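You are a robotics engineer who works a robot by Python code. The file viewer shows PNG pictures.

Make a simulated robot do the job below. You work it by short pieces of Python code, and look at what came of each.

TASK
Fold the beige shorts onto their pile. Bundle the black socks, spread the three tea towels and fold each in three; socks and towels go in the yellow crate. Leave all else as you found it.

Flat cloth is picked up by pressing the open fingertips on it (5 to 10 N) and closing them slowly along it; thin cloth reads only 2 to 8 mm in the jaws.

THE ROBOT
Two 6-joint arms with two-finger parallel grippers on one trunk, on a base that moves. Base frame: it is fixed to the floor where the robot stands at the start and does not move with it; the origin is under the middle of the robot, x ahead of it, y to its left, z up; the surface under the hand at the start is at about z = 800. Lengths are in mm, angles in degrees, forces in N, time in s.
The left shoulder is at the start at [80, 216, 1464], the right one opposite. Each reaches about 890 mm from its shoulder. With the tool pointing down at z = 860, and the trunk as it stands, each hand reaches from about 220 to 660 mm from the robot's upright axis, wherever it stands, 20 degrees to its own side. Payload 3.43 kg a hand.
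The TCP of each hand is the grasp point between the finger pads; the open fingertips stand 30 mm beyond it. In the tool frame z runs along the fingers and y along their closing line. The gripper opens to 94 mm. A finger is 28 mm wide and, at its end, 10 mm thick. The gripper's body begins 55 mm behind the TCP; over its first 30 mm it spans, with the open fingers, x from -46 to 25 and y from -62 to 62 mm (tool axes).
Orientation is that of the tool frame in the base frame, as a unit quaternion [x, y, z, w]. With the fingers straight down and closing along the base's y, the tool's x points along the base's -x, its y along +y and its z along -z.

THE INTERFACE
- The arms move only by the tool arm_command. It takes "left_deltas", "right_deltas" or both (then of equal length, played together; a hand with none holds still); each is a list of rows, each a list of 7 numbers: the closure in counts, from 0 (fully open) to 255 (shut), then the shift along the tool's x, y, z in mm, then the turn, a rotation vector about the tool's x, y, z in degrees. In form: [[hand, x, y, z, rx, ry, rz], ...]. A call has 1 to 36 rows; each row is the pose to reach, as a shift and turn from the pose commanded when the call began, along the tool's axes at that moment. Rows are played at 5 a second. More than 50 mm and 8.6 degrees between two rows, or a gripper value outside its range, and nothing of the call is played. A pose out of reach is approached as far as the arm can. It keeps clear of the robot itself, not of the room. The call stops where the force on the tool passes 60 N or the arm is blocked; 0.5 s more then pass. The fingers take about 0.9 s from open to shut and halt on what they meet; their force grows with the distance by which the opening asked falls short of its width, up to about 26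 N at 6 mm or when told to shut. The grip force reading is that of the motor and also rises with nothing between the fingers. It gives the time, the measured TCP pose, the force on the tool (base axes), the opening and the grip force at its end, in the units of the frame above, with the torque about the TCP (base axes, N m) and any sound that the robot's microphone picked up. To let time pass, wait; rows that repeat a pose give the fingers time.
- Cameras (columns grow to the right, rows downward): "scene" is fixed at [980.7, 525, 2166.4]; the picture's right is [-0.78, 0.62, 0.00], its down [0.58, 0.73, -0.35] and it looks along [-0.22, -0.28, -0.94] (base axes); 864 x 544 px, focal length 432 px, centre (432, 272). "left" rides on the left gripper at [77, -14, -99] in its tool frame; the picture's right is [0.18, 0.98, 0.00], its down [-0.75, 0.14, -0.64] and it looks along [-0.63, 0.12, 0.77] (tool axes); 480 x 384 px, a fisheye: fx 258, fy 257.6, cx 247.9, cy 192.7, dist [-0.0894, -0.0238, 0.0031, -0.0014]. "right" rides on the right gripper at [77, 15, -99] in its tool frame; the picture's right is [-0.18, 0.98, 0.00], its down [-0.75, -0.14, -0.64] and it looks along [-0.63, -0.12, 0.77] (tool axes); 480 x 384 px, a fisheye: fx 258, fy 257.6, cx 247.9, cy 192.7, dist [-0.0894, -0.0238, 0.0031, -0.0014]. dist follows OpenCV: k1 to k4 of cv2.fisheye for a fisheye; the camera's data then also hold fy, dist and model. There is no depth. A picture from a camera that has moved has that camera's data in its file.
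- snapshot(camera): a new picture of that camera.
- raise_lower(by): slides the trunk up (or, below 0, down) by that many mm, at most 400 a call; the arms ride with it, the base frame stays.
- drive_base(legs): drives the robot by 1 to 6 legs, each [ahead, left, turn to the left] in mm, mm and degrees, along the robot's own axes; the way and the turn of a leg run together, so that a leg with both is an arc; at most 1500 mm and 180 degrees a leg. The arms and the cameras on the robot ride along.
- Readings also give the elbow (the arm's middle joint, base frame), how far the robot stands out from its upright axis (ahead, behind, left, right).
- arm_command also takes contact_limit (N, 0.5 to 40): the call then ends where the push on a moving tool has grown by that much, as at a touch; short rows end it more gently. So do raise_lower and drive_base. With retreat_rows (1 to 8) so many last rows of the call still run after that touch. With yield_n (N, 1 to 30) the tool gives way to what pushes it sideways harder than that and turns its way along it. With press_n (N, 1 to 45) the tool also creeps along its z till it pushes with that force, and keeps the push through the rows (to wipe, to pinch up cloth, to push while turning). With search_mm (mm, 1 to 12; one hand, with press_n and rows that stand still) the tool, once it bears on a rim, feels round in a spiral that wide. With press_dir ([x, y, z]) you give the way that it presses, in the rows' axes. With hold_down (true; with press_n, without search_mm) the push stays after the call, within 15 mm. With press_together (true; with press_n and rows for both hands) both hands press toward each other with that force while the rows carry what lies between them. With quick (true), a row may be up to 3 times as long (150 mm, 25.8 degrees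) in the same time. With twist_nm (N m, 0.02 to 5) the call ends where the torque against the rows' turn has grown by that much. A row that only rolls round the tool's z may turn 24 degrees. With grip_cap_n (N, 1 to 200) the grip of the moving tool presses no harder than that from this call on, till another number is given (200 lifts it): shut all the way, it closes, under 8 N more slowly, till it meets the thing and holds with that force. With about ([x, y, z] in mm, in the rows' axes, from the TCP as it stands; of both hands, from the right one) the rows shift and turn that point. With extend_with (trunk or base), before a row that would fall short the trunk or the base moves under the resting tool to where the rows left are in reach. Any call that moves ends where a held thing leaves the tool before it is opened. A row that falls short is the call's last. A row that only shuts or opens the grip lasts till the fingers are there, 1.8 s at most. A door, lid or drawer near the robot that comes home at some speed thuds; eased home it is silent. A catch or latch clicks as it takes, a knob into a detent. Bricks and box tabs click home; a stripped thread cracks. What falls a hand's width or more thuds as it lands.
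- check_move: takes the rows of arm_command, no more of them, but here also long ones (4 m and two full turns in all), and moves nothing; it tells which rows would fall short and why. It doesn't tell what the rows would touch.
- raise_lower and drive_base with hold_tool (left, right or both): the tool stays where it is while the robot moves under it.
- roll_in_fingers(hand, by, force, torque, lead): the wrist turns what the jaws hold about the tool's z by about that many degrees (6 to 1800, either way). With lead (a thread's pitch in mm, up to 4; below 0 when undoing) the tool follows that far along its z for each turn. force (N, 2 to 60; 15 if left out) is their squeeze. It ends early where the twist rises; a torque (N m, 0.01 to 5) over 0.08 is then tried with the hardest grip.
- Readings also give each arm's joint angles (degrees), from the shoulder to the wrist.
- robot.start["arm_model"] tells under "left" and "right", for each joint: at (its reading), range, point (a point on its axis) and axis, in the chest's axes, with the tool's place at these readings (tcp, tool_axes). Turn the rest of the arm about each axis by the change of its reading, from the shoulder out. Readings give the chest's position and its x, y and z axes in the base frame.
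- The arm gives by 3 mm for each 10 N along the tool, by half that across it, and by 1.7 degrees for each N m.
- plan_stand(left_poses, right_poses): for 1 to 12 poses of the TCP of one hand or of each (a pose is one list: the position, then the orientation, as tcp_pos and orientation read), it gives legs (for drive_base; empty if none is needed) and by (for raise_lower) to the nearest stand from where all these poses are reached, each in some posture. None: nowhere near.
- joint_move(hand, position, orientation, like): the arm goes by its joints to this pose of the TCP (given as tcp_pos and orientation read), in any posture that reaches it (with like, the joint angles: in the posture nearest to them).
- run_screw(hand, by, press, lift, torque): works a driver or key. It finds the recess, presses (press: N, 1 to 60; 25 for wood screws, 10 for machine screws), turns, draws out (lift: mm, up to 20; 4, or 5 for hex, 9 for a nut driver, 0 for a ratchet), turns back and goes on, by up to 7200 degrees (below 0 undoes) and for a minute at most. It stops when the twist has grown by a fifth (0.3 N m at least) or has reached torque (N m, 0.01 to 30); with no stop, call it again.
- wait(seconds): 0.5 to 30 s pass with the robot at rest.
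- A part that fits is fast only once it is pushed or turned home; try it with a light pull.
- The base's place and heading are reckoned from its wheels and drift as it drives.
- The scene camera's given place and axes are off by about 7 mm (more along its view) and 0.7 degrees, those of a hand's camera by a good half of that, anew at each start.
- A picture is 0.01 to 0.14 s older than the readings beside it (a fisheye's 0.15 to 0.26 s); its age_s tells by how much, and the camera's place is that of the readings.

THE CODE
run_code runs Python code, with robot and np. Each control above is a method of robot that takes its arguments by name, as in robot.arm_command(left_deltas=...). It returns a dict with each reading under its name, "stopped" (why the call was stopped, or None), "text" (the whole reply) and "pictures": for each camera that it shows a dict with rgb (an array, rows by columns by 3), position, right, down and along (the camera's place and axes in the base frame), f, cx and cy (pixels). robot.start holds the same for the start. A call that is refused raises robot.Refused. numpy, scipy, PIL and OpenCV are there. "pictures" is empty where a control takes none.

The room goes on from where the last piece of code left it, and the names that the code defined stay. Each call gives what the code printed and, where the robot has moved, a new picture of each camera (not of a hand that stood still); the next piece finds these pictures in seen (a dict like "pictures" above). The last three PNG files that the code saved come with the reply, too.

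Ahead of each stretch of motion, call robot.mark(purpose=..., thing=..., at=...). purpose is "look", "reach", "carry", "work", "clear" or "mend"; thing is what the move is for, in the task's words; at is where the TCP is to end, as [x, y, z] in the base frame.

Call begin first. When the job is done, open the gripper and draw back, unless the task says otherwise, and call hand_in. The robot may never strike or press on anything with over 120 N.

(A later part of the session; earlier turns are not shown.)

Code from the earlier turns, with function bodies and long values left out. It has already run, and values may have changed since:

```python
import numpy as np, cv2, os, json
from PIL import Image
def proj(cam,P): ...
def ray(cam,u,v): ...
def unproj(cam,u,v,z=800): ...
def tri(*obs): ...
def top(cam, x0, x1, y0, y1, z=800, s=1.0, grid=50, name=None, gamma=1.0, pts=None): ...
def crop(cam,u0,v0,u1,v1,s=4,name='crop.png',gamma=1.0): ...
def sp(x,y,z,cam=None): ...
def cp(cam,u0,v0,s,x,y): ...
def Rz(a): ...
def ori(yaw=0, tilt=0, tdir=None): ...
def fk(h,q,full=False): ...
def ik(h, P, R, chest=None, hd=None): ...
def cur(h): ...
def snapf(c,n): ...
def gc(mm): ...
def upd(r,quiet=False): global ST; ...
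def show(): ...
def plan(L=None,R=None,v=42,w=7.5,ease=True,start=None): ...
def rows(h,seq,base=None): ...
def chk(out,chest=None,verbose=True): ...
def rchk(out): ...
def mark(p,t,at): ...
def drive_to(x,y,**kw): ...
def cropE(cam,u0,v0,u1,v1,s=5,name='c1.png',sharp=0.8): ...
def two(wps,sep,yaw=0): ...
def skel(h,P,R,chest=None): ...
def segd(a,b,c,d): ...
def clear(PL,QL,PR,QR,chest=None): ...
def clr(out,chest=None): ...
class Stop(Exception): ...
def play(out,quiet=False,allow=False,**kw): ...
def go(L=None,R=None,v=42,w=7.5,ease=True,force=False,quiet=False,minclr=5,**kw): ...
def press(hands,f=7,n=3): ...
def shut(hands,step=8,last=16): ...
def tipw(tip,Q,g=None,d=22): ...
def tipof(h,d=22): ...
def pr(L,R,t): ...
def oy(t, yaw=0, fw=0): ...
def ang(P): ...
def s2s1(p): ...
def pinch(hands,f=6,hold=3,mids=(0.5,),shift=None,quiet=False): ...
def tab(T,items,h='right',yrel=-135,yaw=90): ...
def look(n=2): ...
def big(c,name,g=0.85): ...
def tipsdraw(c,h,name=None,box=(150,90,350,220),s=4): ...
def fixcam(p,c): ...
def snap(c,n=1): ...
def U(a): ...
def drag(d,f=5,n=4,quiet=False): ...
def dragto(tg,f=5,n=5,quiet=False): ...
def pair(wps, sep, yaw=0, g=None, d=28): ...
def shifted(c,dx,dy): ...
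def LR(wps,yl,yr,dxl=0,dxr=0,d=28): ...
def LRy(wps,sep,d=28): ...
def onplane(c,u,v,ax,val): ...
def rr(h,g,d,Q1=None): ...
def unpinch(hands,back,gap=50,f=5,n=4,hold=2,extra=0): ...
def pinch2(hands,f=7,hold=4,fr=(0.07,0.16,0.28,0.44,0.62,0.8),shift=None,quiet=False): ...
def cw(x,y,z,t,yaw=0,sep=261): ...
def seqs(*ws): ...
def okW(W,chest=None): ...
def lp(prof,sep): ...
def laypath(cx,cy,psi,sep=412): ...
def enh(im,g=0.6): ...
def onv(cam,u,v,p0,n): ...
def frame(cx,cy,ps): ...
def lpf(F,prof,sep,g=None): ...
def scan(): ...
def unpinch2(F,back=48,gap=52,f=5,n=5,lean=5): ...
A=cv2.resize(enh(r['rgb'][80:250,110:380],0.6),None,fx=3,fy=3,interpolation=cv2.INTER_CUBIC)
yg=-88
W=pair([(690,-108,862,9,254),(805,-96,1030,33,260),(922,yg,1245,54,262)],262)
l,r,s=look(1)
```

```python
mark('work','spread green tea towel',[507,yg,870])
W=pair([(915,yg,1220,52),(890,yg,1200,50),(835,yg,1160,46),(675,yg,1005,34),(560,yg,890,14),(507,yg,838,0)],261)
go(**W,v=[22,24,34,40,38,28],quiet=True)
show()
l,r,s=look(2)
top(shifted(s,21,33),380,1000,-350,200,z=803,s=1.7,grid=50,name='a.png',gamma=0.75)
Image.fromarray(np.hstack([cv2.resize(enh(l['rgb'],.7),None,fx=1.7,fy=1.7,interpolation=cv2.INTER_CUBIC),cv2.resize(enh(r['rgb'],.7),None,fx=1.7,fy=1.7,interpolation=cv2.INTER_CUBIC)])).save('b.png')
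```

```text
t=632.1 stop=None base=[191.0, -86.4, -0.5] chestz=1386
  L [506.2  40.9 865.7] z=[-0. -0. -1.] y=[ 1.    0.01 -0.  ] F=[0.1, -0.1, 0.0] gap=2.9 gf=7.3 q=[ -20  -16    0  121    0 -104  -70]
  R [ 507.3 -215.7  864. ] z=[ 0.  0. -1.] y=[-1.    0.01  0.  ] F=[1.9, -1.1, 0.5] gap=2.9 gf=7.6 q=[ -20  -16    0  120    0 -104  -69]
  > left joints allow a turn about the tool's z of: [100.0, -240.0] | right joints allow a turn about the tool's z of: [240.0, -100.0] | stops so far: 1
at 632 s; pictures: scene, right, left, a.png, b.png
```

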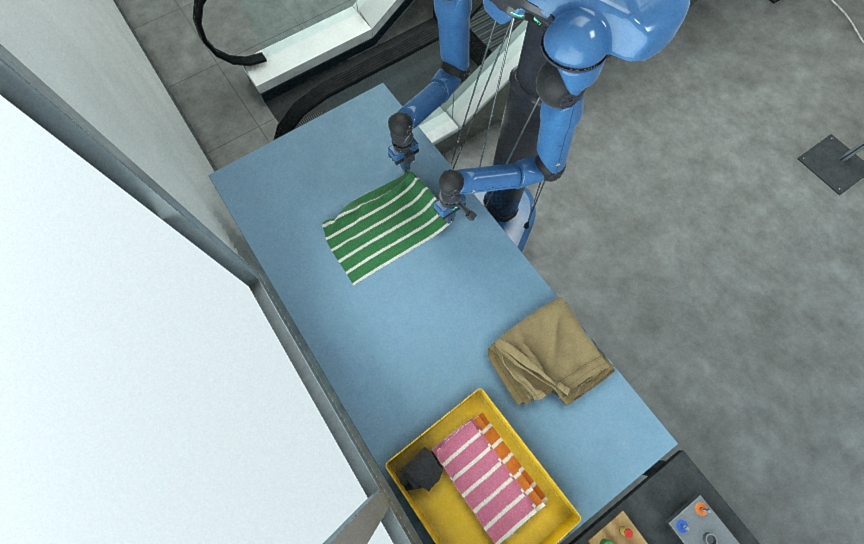

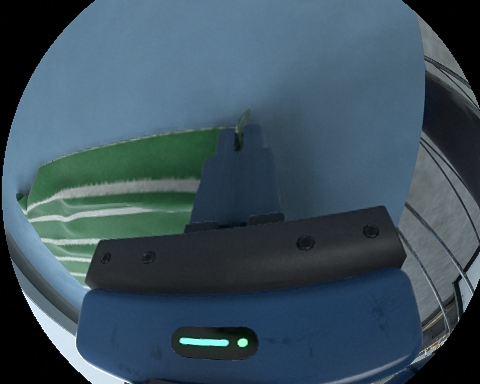

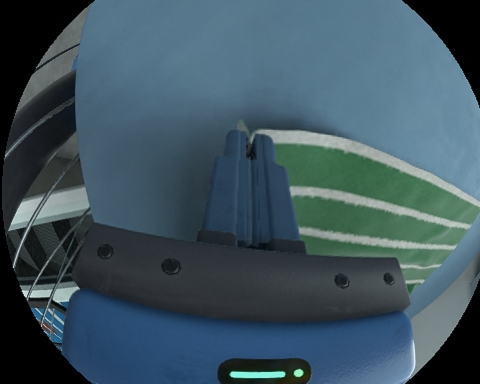

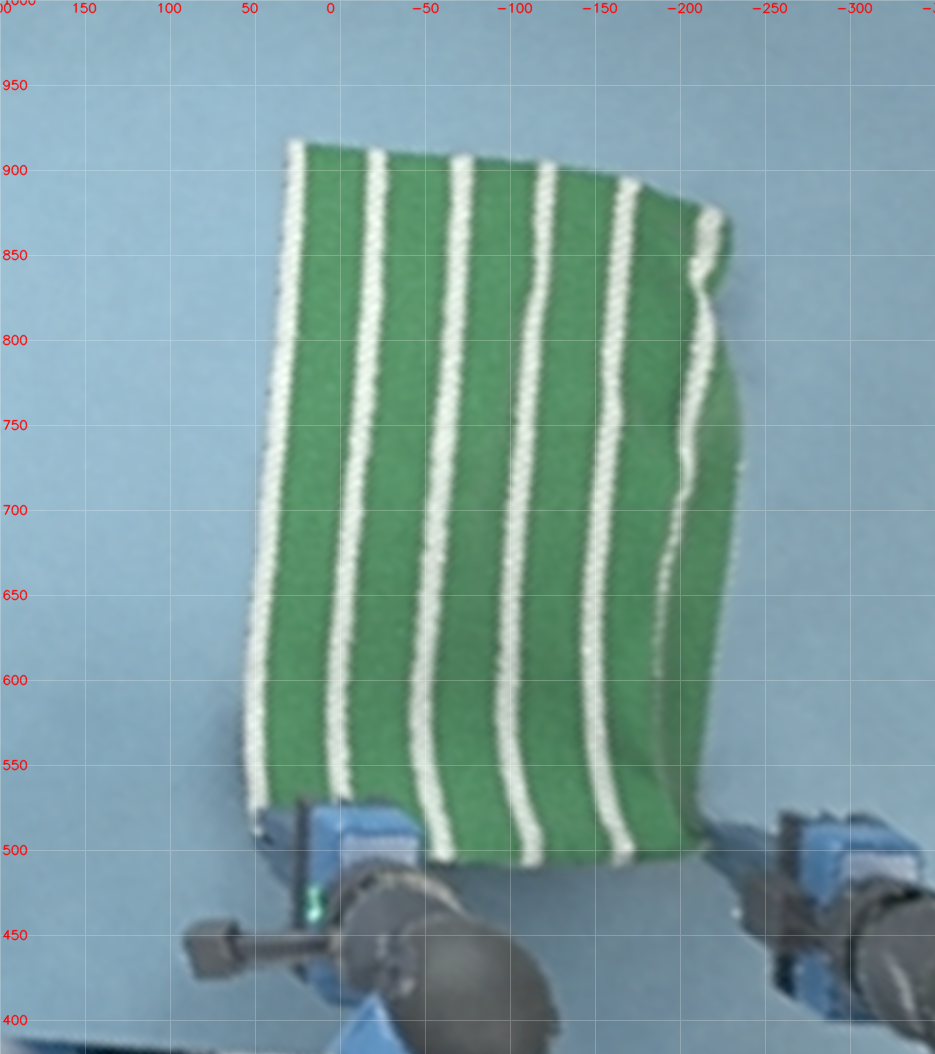

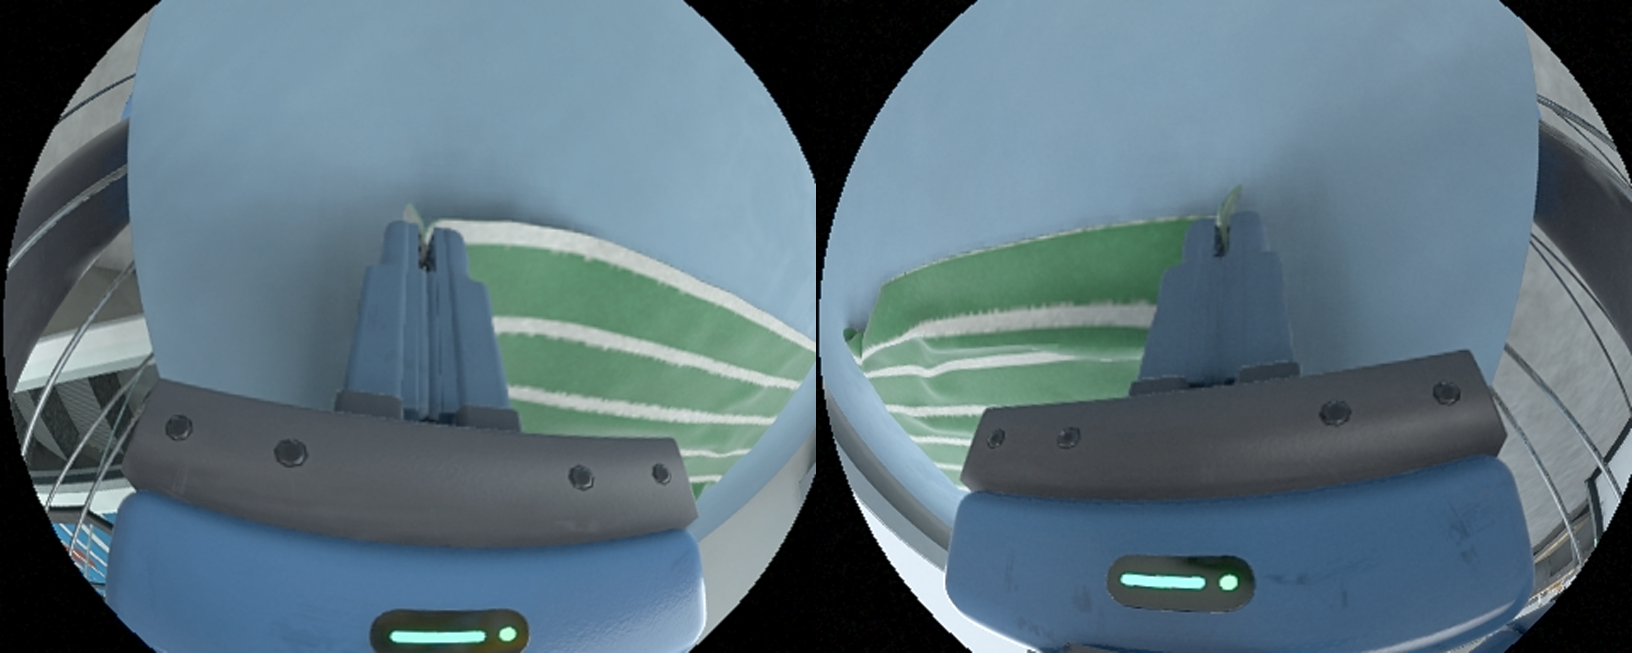

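```python
go(**pair([(514,yg,822,0),(519,yg,807,0)],260),v=18,quiet=True)
unpinch(['left','right'],{'left':(-22,0),'right':(-22,0)},gap=48,n=4,extra=1)
mark('reach','green tea towel',[745,-205,880])
W=pair([(499,yg,835,0,260,54),(580,yg-4,862,2,260,57),(735,yg-12,858,0,260,57)],260)
go(**W,v=[28,42,42],quiet=True)
show()
l,r,s=look(2)
top(shifted(s,21,33),380,1000,-350,200,z=803,s=1.7,grid=50,name='a.png',gamma=0.75)
Image.fromarray(np.hstack([cv2.resize(enh(l['rgb'],.7),None,fx=1.7,fy=1.7,interpolation=cv2.INTER_CUBIC),cv2.resize(enh(r['rgb'],.7),None,fx=1.7,fy=1.7,interpolation=cv2.INTER_CUBIC)])).save('b.png')
Image.fromarray(np.hstack([top(l,420,940,-120,120,z=803,s=1.9,grid=20,gamma=0.7),top(r,420,940,-320,-80,z=803,s=1.9,grid=20,gamma=0.7)])).save('c.png')
```

```text
t=637.5 stop=None base=[191.0, -86.4, -0.5] chestz=1386
  L [736.   30.8 886.4] z=[-0.  0. -1.] y=[ 1. -0. -0.] F=[-1.7, -1.2, 0.1] gap=57.2 gf=0.1 q=[ -11   20    0   83    0 -103  -78]
  R [ 735.2 -229.2  883.4] z=[-0.  0. -1.] y=[-1. -0.  0.] F=[-0.3, -1.2, 0.2] gap=56.3 gf=0.1 q=[ -10   20    0   83    0 -103  -81]
  > left joints allow a turn about the tool's z of: [90.0, -250.0] | right joints allow a turn about the tool's z of: [250.0, -90.0] | stops so far: 1
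at 637 s; pictures: scene, right, left, a.png, b.png, c.png
```

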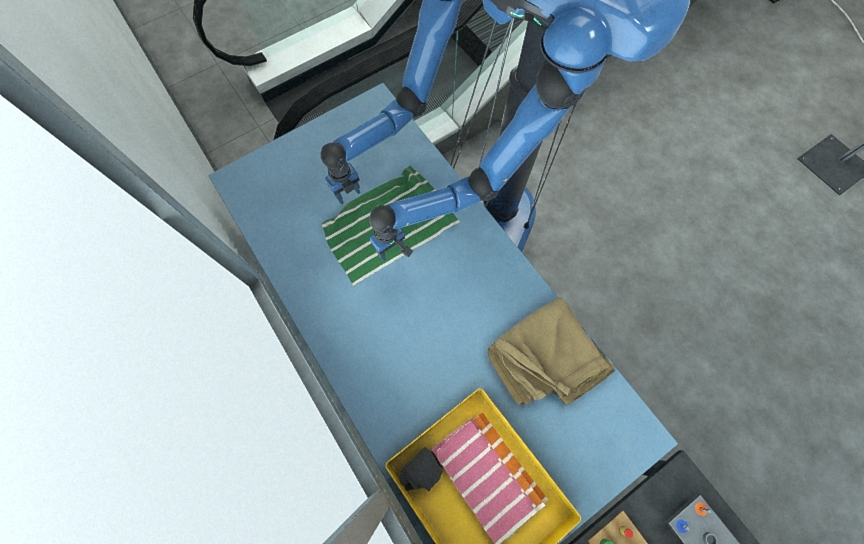

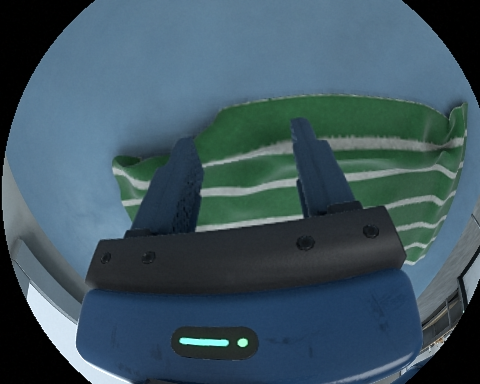

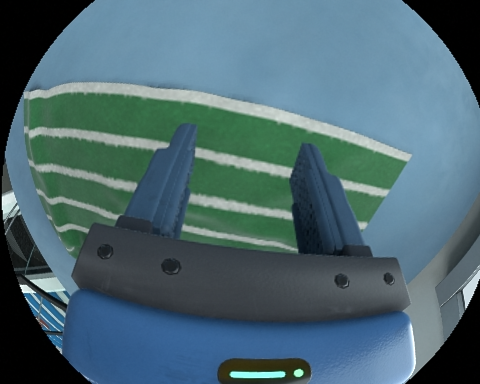

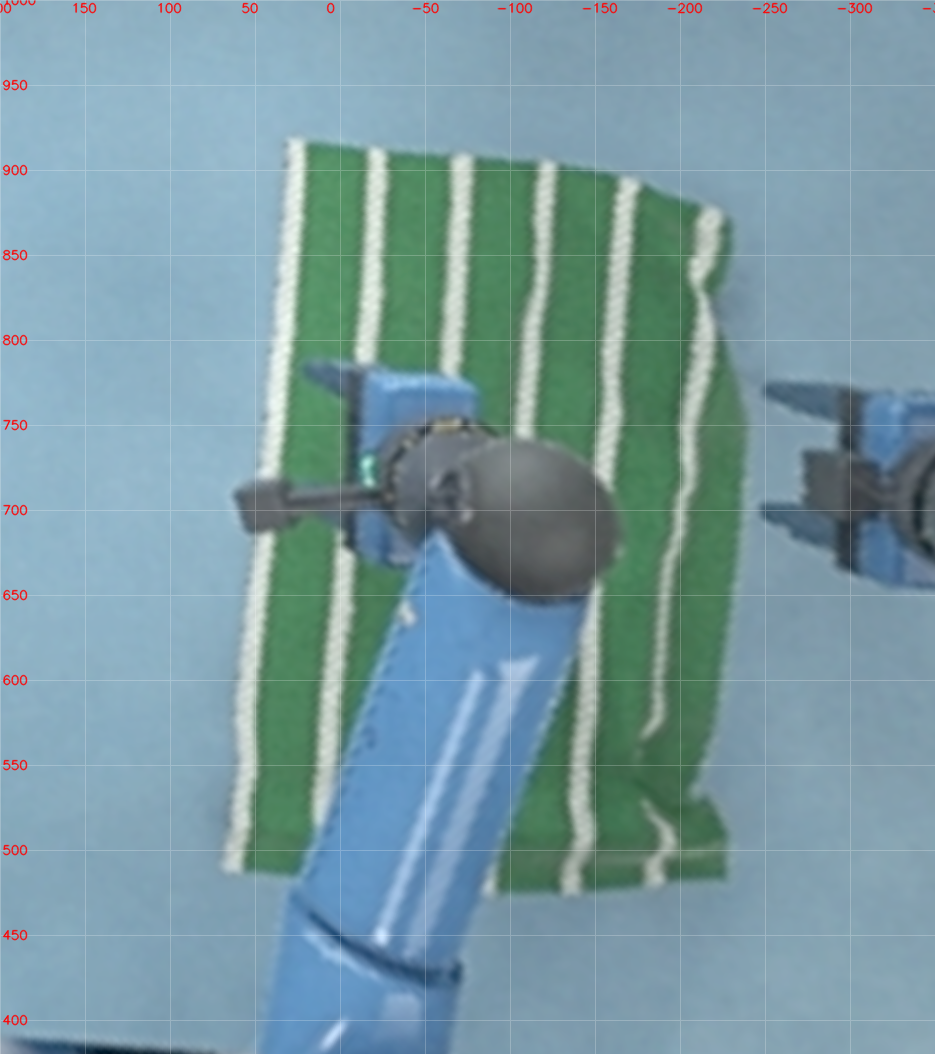

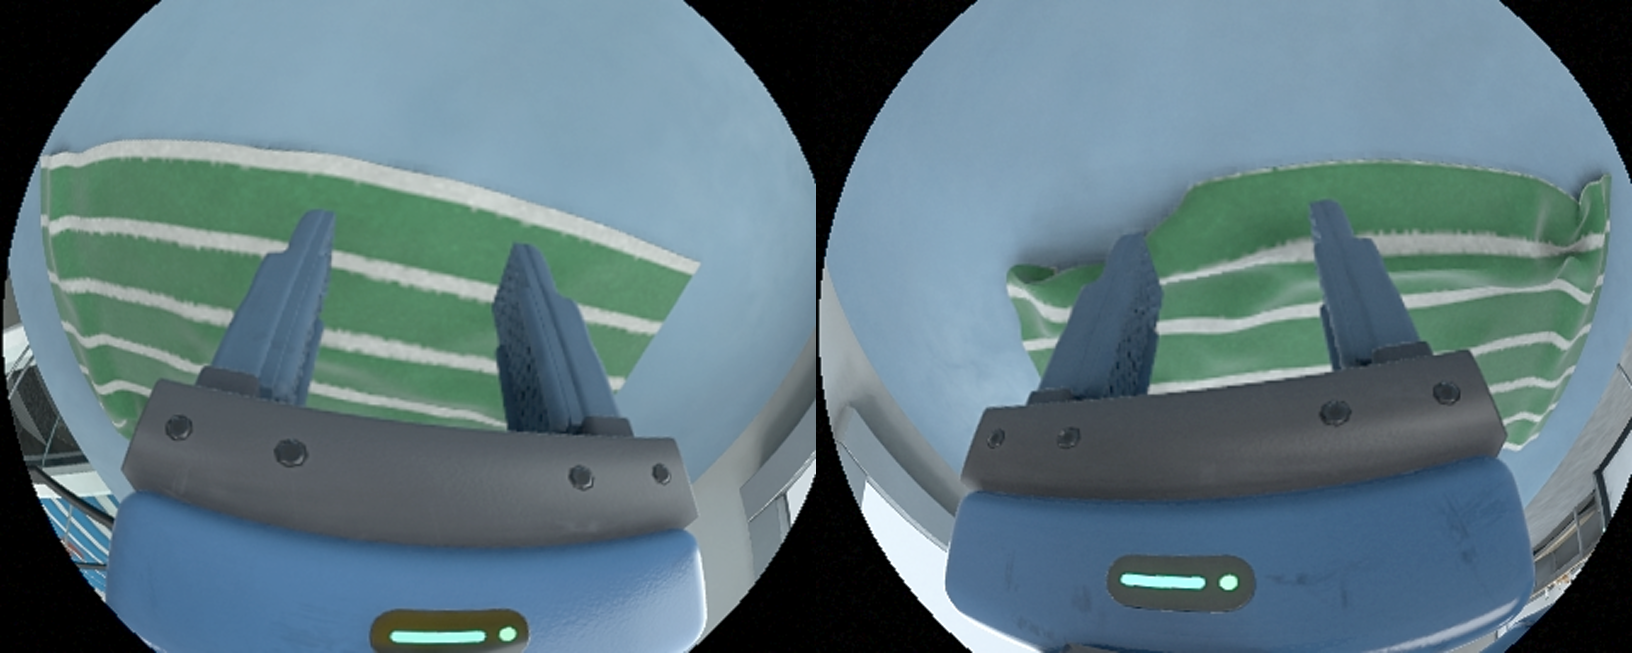

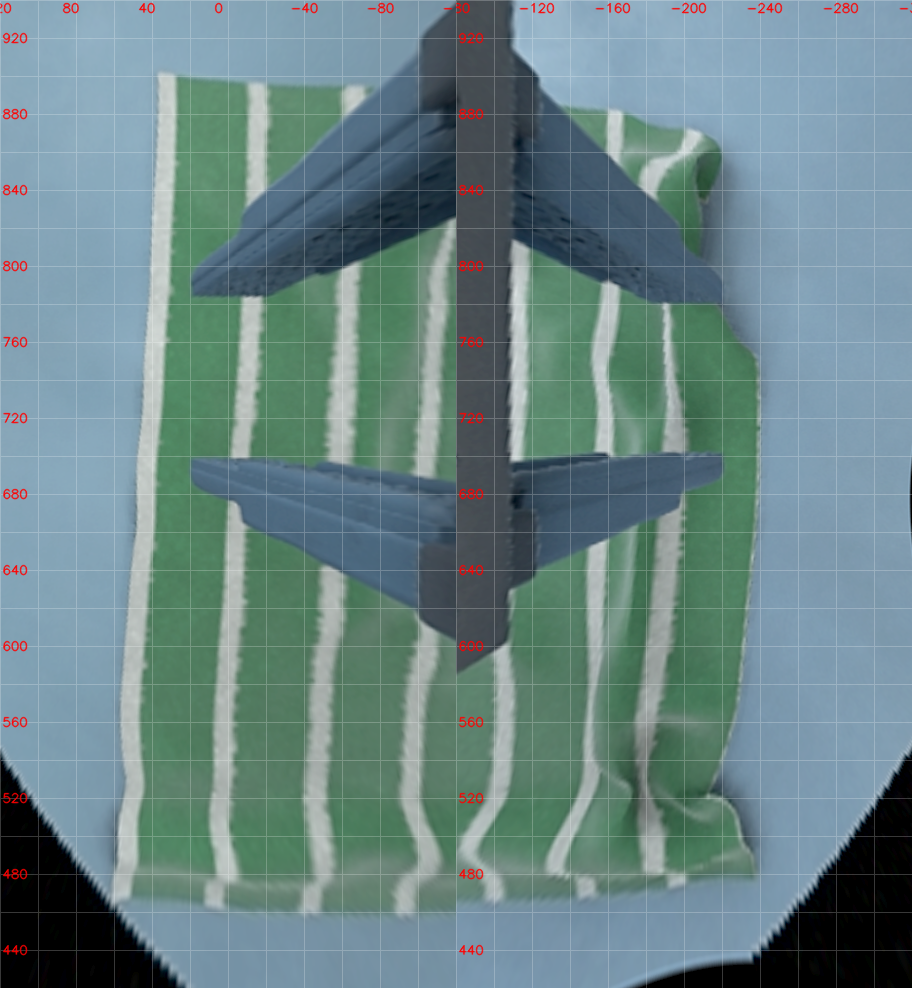

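```python
mark('work','spread green tea towel',[759,125,832])
go(L=[(np.array([752,25,858.]),ori(-93),57),(np.array([753,24.5,835.]),ori(-93),57)],v=[30,20],quiet=True)
press(['left'],f=5,n=2)
dragto({'left':((759,125),None)},f=5,n=5)
l,r,s=look(2)
top(shifted(s,14,36),380,1000,-300,250,z=803,s=1.7,grid=50,name='a.png',gamma=0.75)
Image.fromarray(np.hstack([cv2.resize(enh(l['rgb'],.7),None,fx=1.7,fy=1.7,interpolation=cv2.INTER_CUBIC),cv2.resize(enh(r['rgb'],.7),None,fx=1.7,fy=1.7,interpolation=cv2.INTER_CUBIC)])).save('b.png')
```

```text
t=641.8 stop=None base=[191.0, -86.3, -0.5] chestz=1386
  L [758.5 124.6 831.7] z=[ 0. -0. -1.] y=[ 1.   -0.05  0.  ] F=[-1.0, -2.5, 3.3] gap=56.6 gf=0.4 q=[  0  22   0  70   0 -92 -92]
  R [ 735.2 -229.3  883.3] z=[-0.  0. -1.] y=[-1. -0.  0.] F=[-0.5, -1.5, -0.8] gap=56.3 gf=0.0 q=[  -9   20    0   83    0 -102  -81]
  > left joints allow a turn about the tool's z of: [80.0, -260.0] | stops so far: 1
at 642 s; pictures: scene, left, a.png, b.png
```

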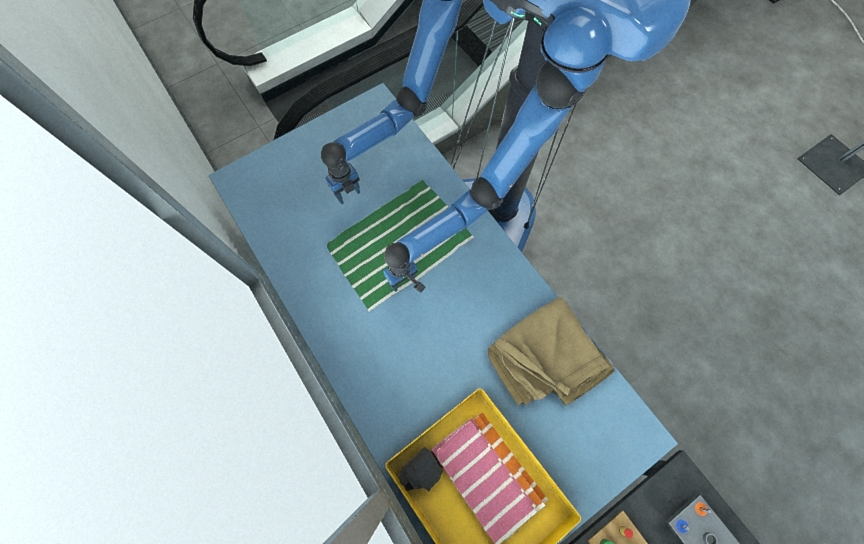

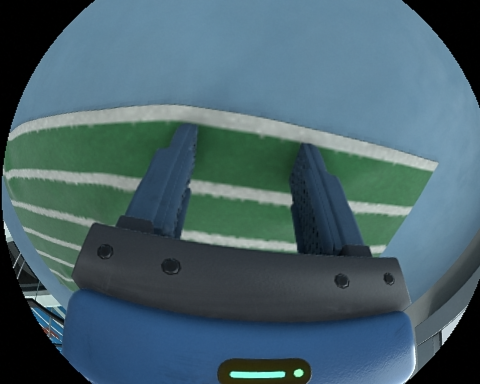

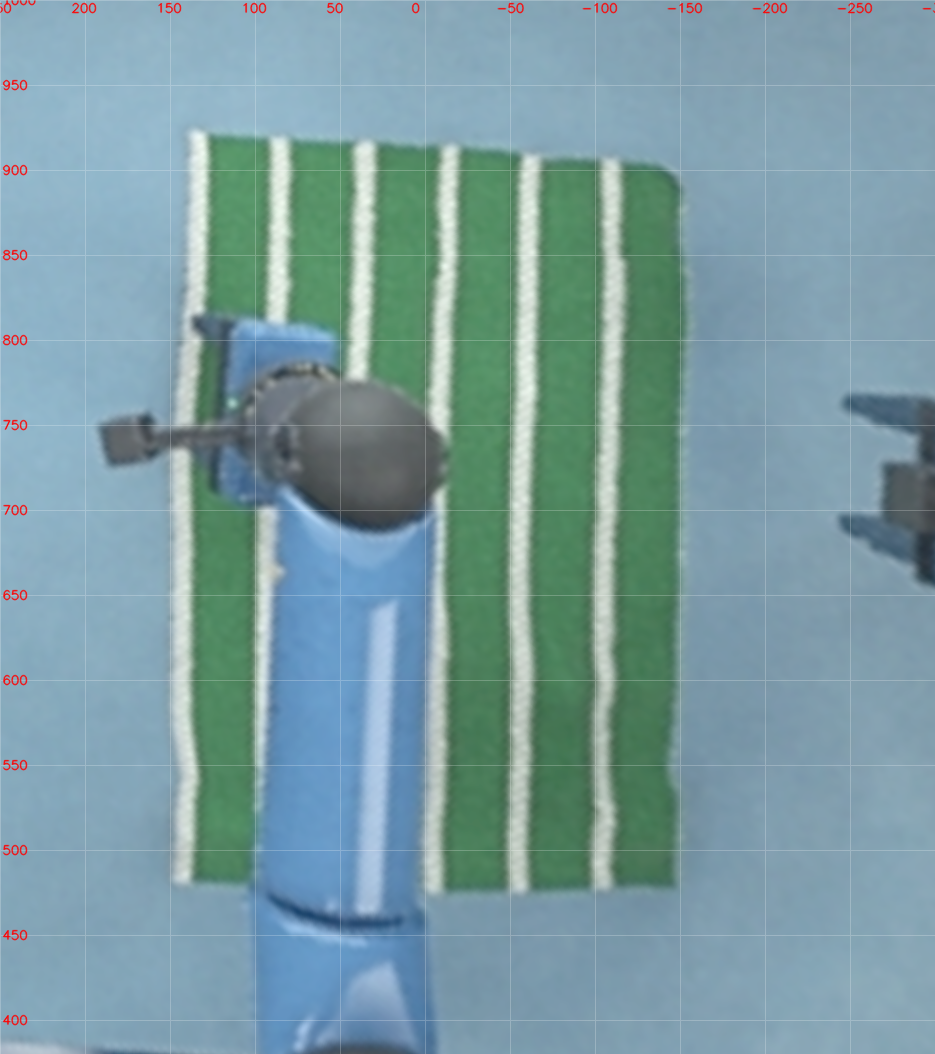

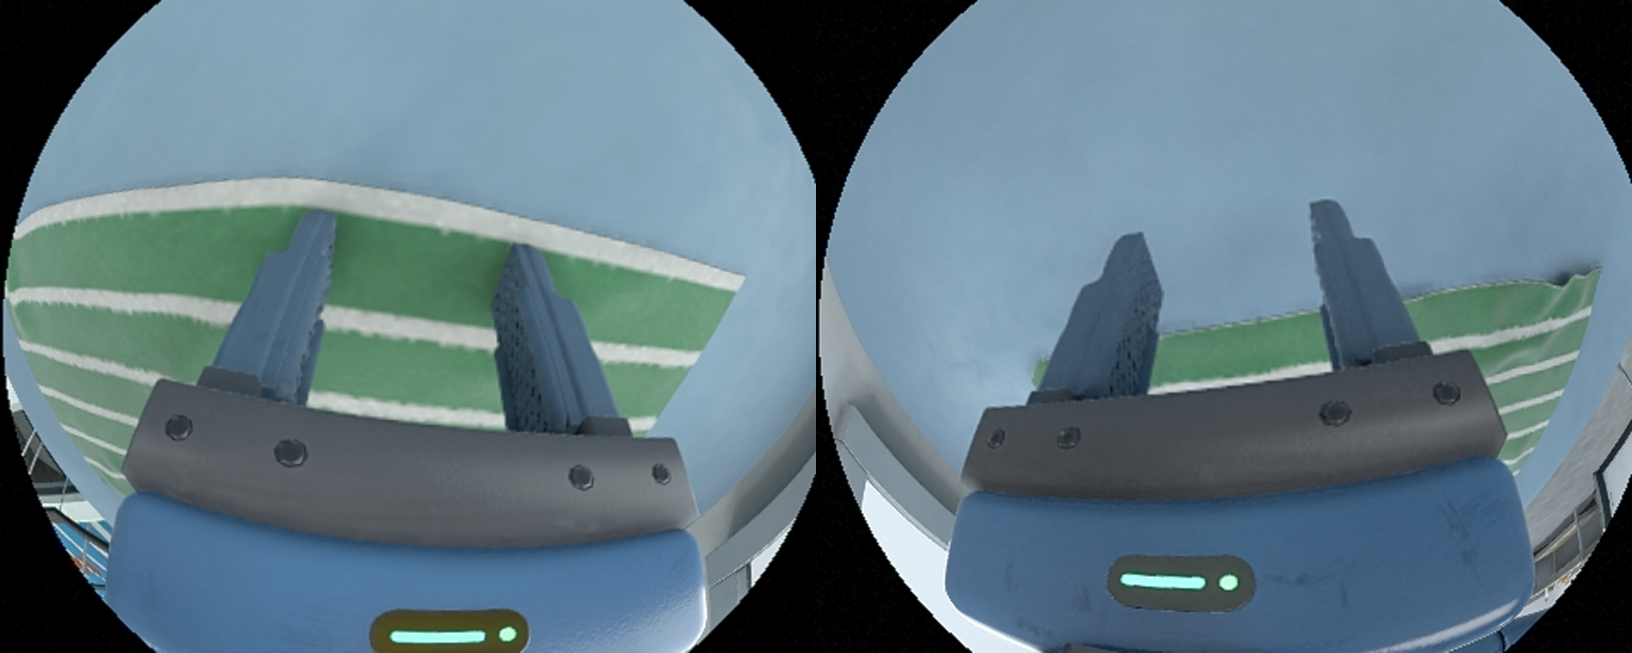

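```python
mark('reach','green tea towel',[744,-130,835])
go(R=[(np.array([744,-131,860.]),ori(89),57)],v=36,quiet=True)
show()
l,r,s=look(2)
Image.fromarray(np.hstack([top(l,640,940,20,200,z=803,s=3.2,grid=10,gamma=0.7),top(r,640,940,-210,-30,z=803,s=3.2,grid=10,gamma=0.7)])).save('c.png')
```

```text
t=643.2 stop=None base=[191.0, -86.4, -0.5] chestz=1386
  L [758.5 124.7 831.7] z=[ 0. -0. -1.] y=[ 1.   -0.05  0.  ] F=[-0.9, -2.6, 2.8] gap=56.5 gf=0.3 q=[  0  22   0  70   0 -92 -92]
  R [ 743.7 -130.8  859.6] z=[-0. -0. -1.] y=[-1.    0.02  0.  ] F=[0.6, -1.1, 1.2] gap=56.3 gf=0.0 q=[-20  25   0  70   0 -95 -69]
  > right joints allow a turn about the tool's z of: [240.0, -100.0] | stops so far: 1
at 643 s; pictures: scene, right, c.png
```

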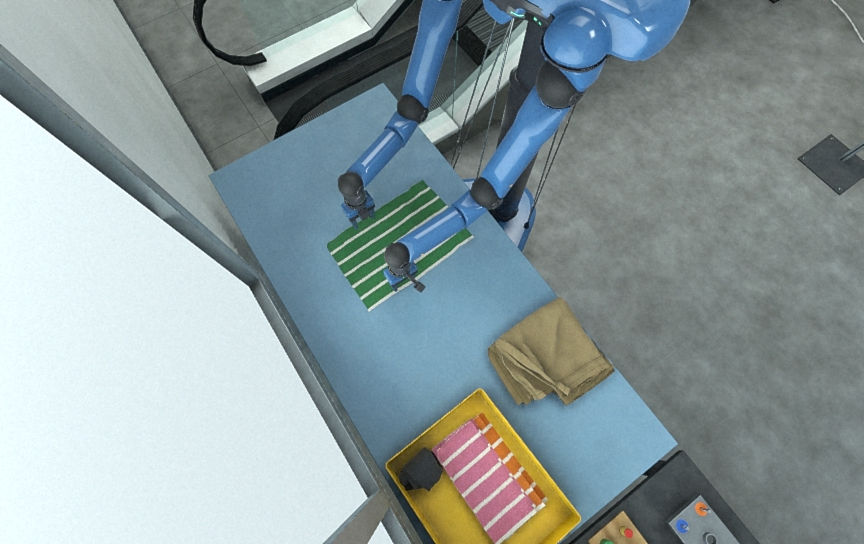

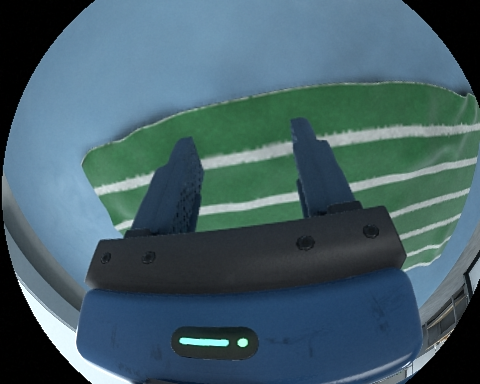

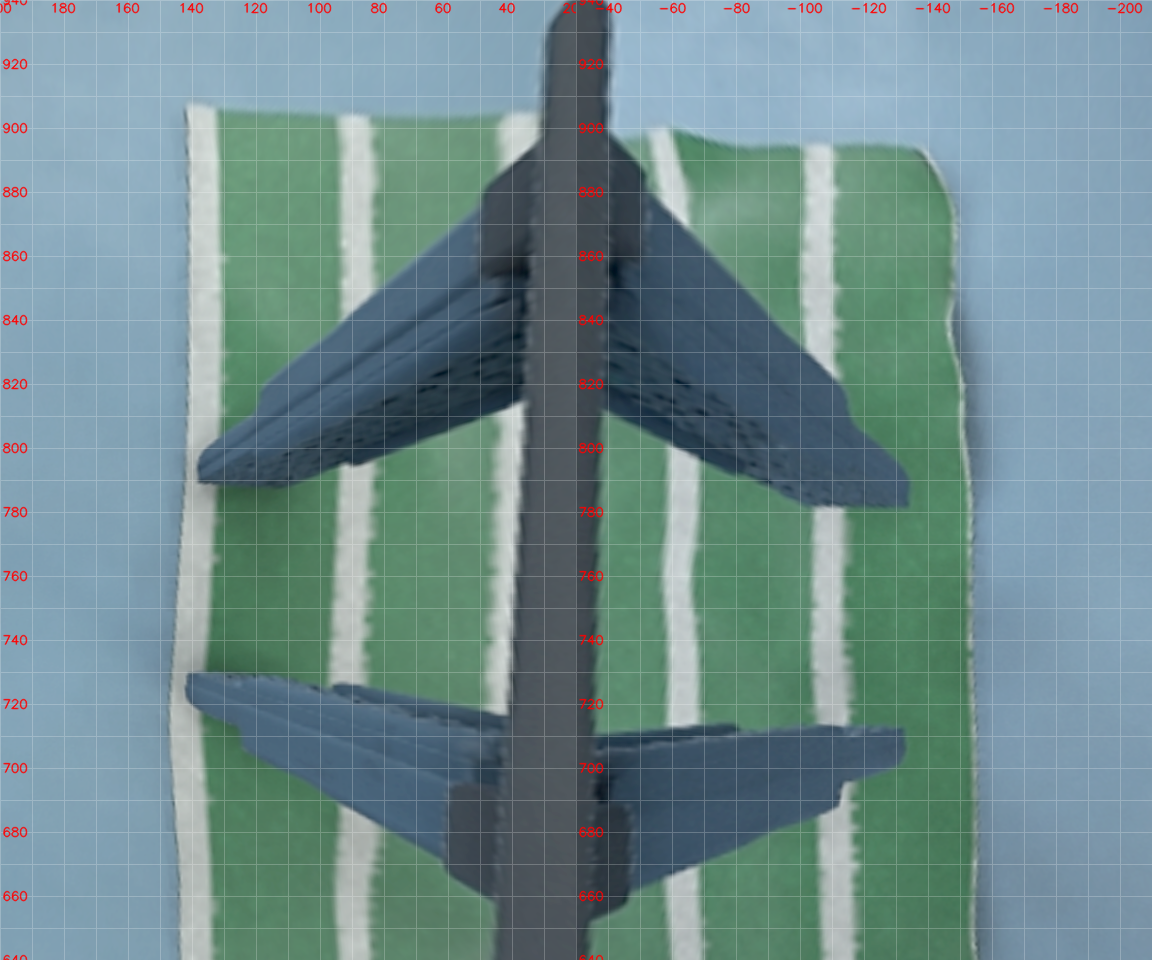

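```python
go(R=[(np.array([747,-134,835.]),ori(90),57)],v=16,quiet=True)
mark('work','fold green tea towel',[733,-134,832])
pinch2(['left','right'],f=7,shift={'left':(-14,0.7),'right':(-14,0)})
l,r,s=look(1)
Image.fromarray(np.hstack([cv2.resize(enh(l['rgb'],.7),None,fx=1.7,fy=1.7,interpolation=cv2.INTER_CUBIC),cv2.resize(enh(r['rgb'],.7),None,fx=1.7,fy=1.7,interpolation=cv2.INTER_CUBIC)])).save('b.png')
```

```text
t=647.1 stop=None base=[191.1, -86.4, -0.5] chestz=1386
  L [745.2 125.6 831.6] z=[ 0.01  0.   -1.  ] y=[ 1.   -0.05  0.01] F=[1.4, -0.7, 7.9] gap=2.9 gf=5.1 q=[  0  19   0  74   0 -92 -93]
  R [ 734.3 -133.5  831.9] z=[ 0.01 -0.   -1.  ] y=[-1.    0.   -0.01] F=[1.4, 0.2, 6.9] gap=3.2 gf=4.1 q=[-21  23   0  68   0 -90 -70]
  > left joints allow a turn about the tool's z of: [80.0, -260.0] | right joints allow a turn about the tool's z of: [240.0, -100.0] | stops so far: 1
at 647 s; pictures: scene, right, left, b.png
```

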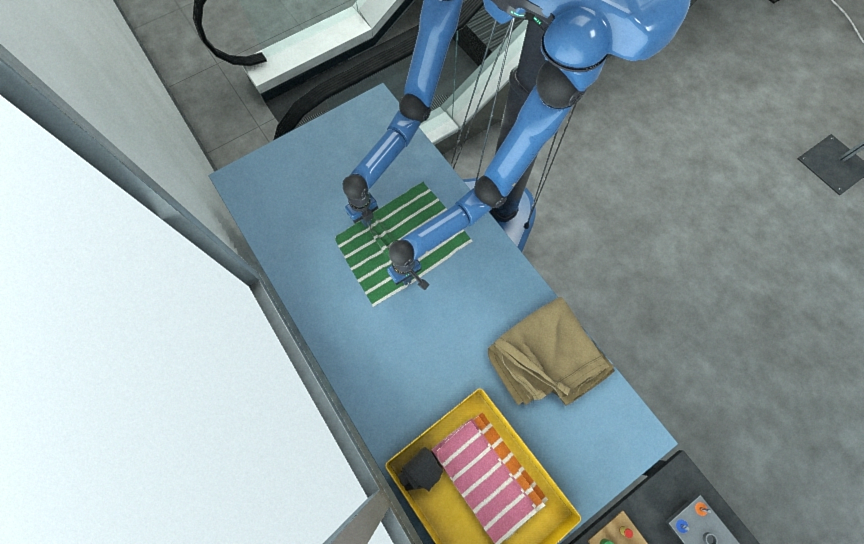

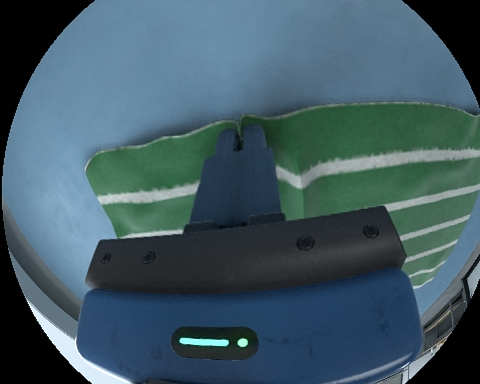

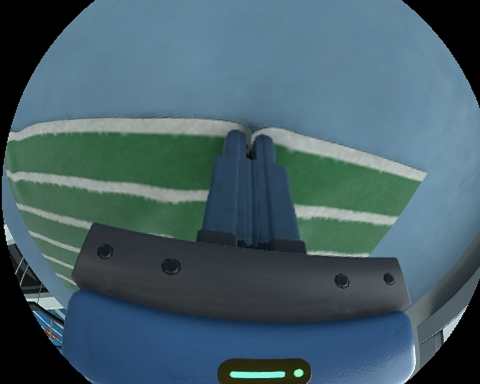

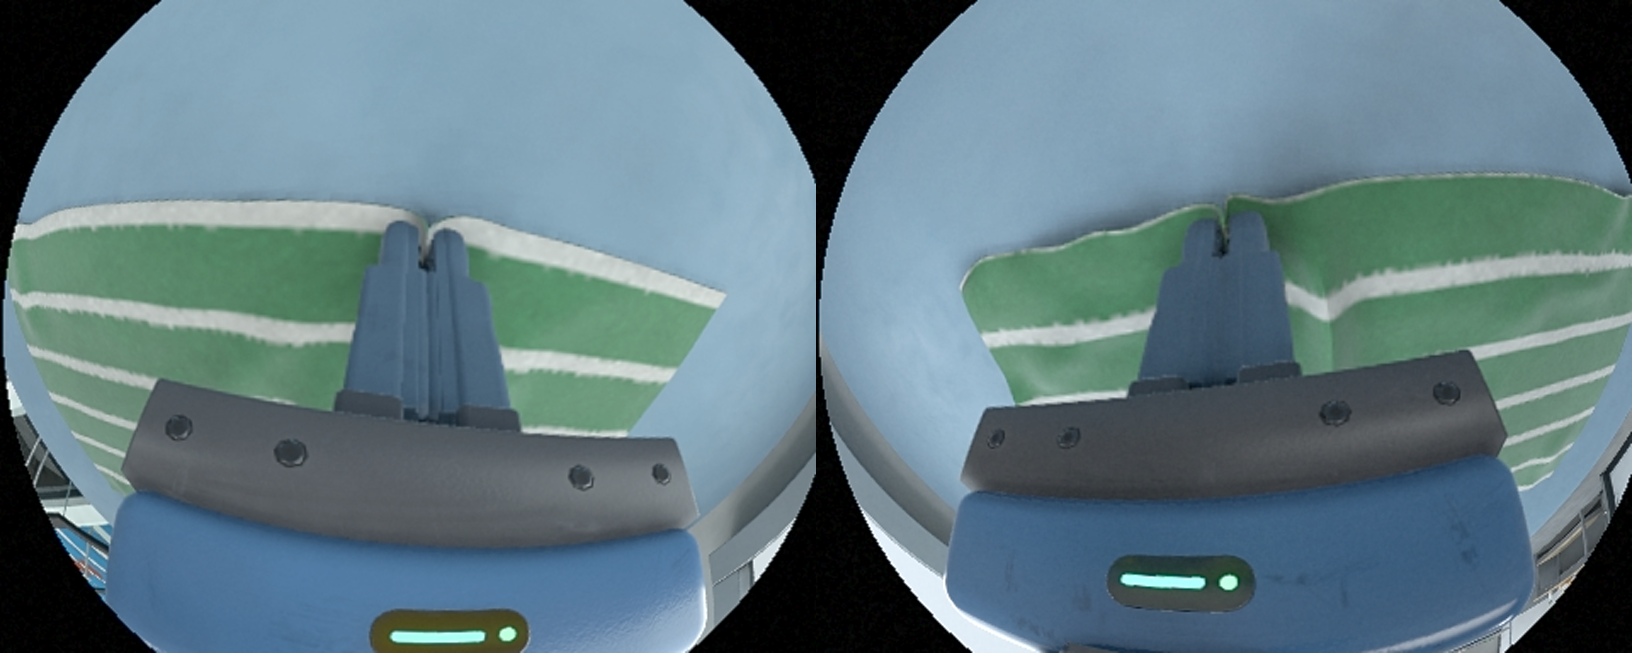

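```python
mark('carry','green tea towel',[769,38,1226])
W=seqs(cw(738,-3,865,7,-2,259.5),cw(750,12,1020,32,-1,260),cw(792,38,1212,55,0,260))
go(**W,v=38,w=7,quiet=True)
show()
l,r,s=look(1)
Image.fromarray(np.hstack([cv2.resize(enh(l['rgb'],.7),None,fx=1.7,fy=1.7,interpolation=cv2.INTER_CUBIC),cv2.resize(enh(r['rgb'],.7),None,fx=1.7,fy=1.7,interpolation=cv2.INTER_CUBIC)])).save('b.png')
```

```text
t=650.3 stop=None base=[191.0, -86.4, -0.5] chestz=1386
  L [ 770.6  168.7 1224.2] z=[ 0.81 -0.   -0.58] y=[0.58 0.   0.81] F=[1.8, 0.7, -2.7] gap=2.9 gf=5.0 q=[   8   23    0  134    6 -102  -93]
  R [ 770.3  -94.1 1224.1] z=[ 0.81  0.01 -0.58] y=[-0.58 -0.   -0.81] F=[2.2, 0.3, 0.5] gap=2.9 gf=3.2 q=[-32  28   0 122 -25 -99 -75]
  > left joints allow a turn about the tool's z of: [80.0, -260.0] | right joints allow a turn about the tool's z of: [240.0, -90.0] | stops so far: 1
at 651 s; pictures: scene, right, left, b.png
```

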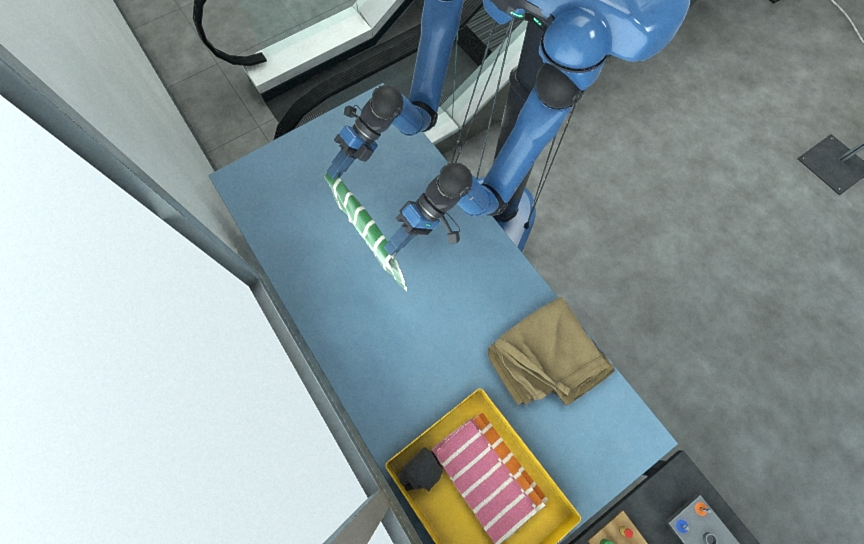

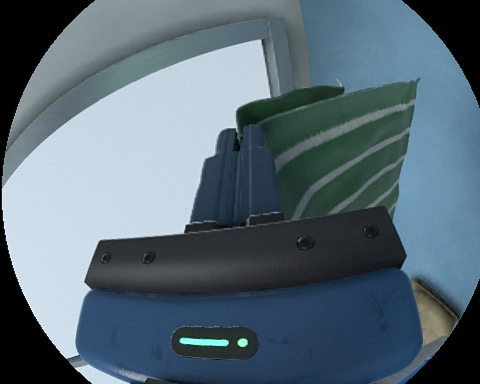

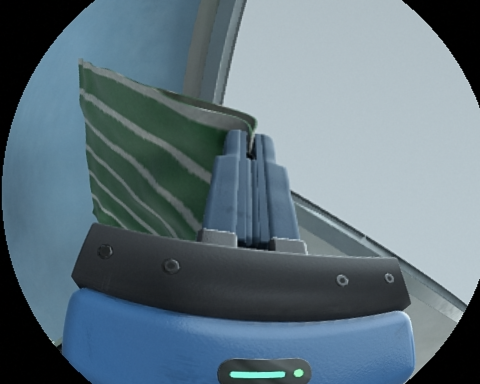

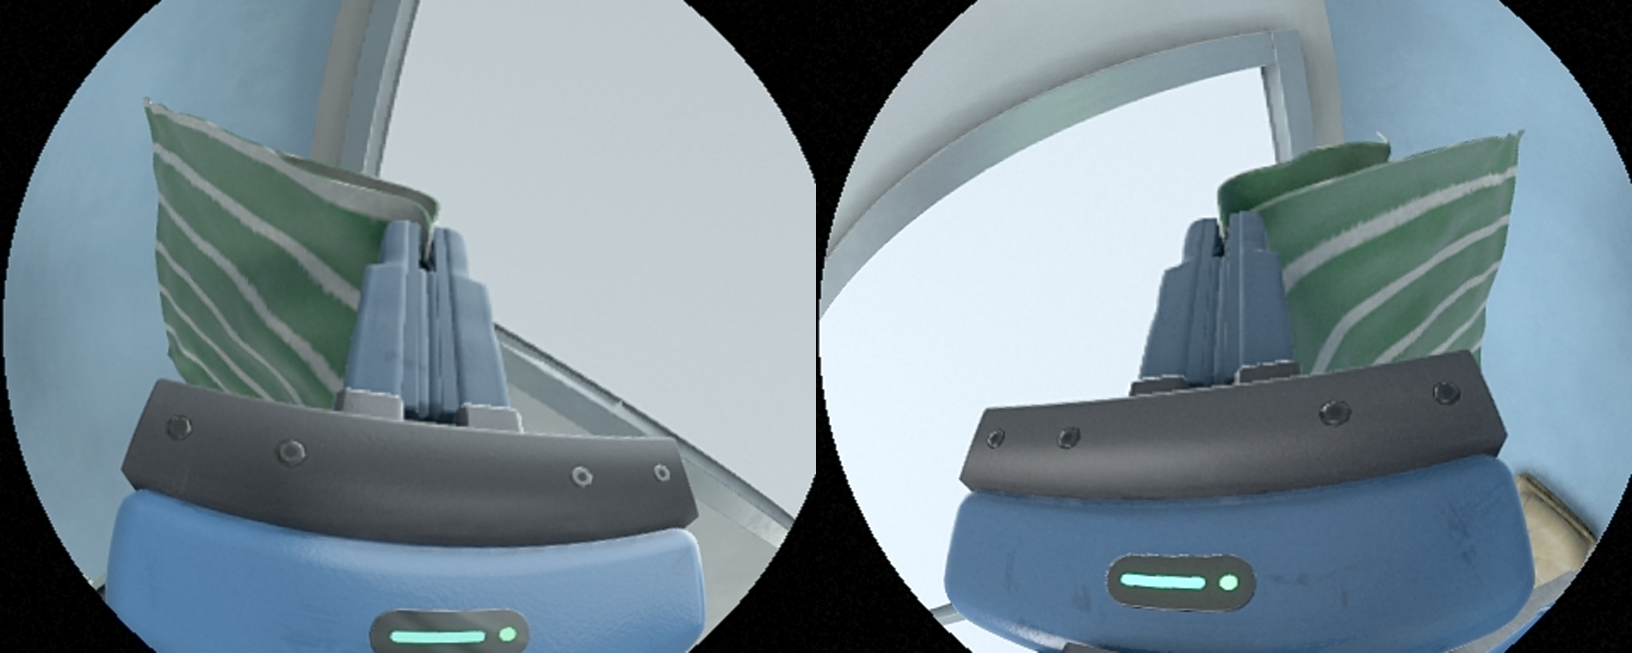

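```python
mark('carry','green tea towel',[822,735,1226])
drive_to(242,612)
l,r,s=look(2)
Image.fromarray(np.hstack([top(l,700,1180,480,1020,z=885,s=1.45,grid=50,gamma=0.8),top(r,700,1180,480,1020,z=885,s=1.45,grid=50,gamma=0.8)])).save('a.png')
Image.fromarray(np.hstack([top(l,700,1180,480,1020,z=820,s=1.45,grid=50,gamma=0.8),top(r,700,1180,480,1020,z=820,s=1.45,grid=50,gamma=0.8)])).save('b.png')
```

```text
t=655.7 stop=None base=[242.6, 615.3, -0.8] chestz=1386
  L [ 823.   872.3 1223.4] z=[ 0.82 -0.01 -0.58] y=[ 0.58 -0.    0.82] F=[0.9, 0.7, -2.0] gap=2.9 gf=5.0 q=[   8   23    0  134    6 -102  -93]
  R [ 822.3  610.3 1223.4] z=[ 0.81  0.01 -0.58] y=[-0.58  0.   -0.81] F=[3.0, 0.9, -1.7] gap=2.9 gf=2.9 q=[-32  28   0 122 -25 -99 -75]
  > stops so far: 1
at 656 s; pictures: scene, right, left, a.png, b.png
```

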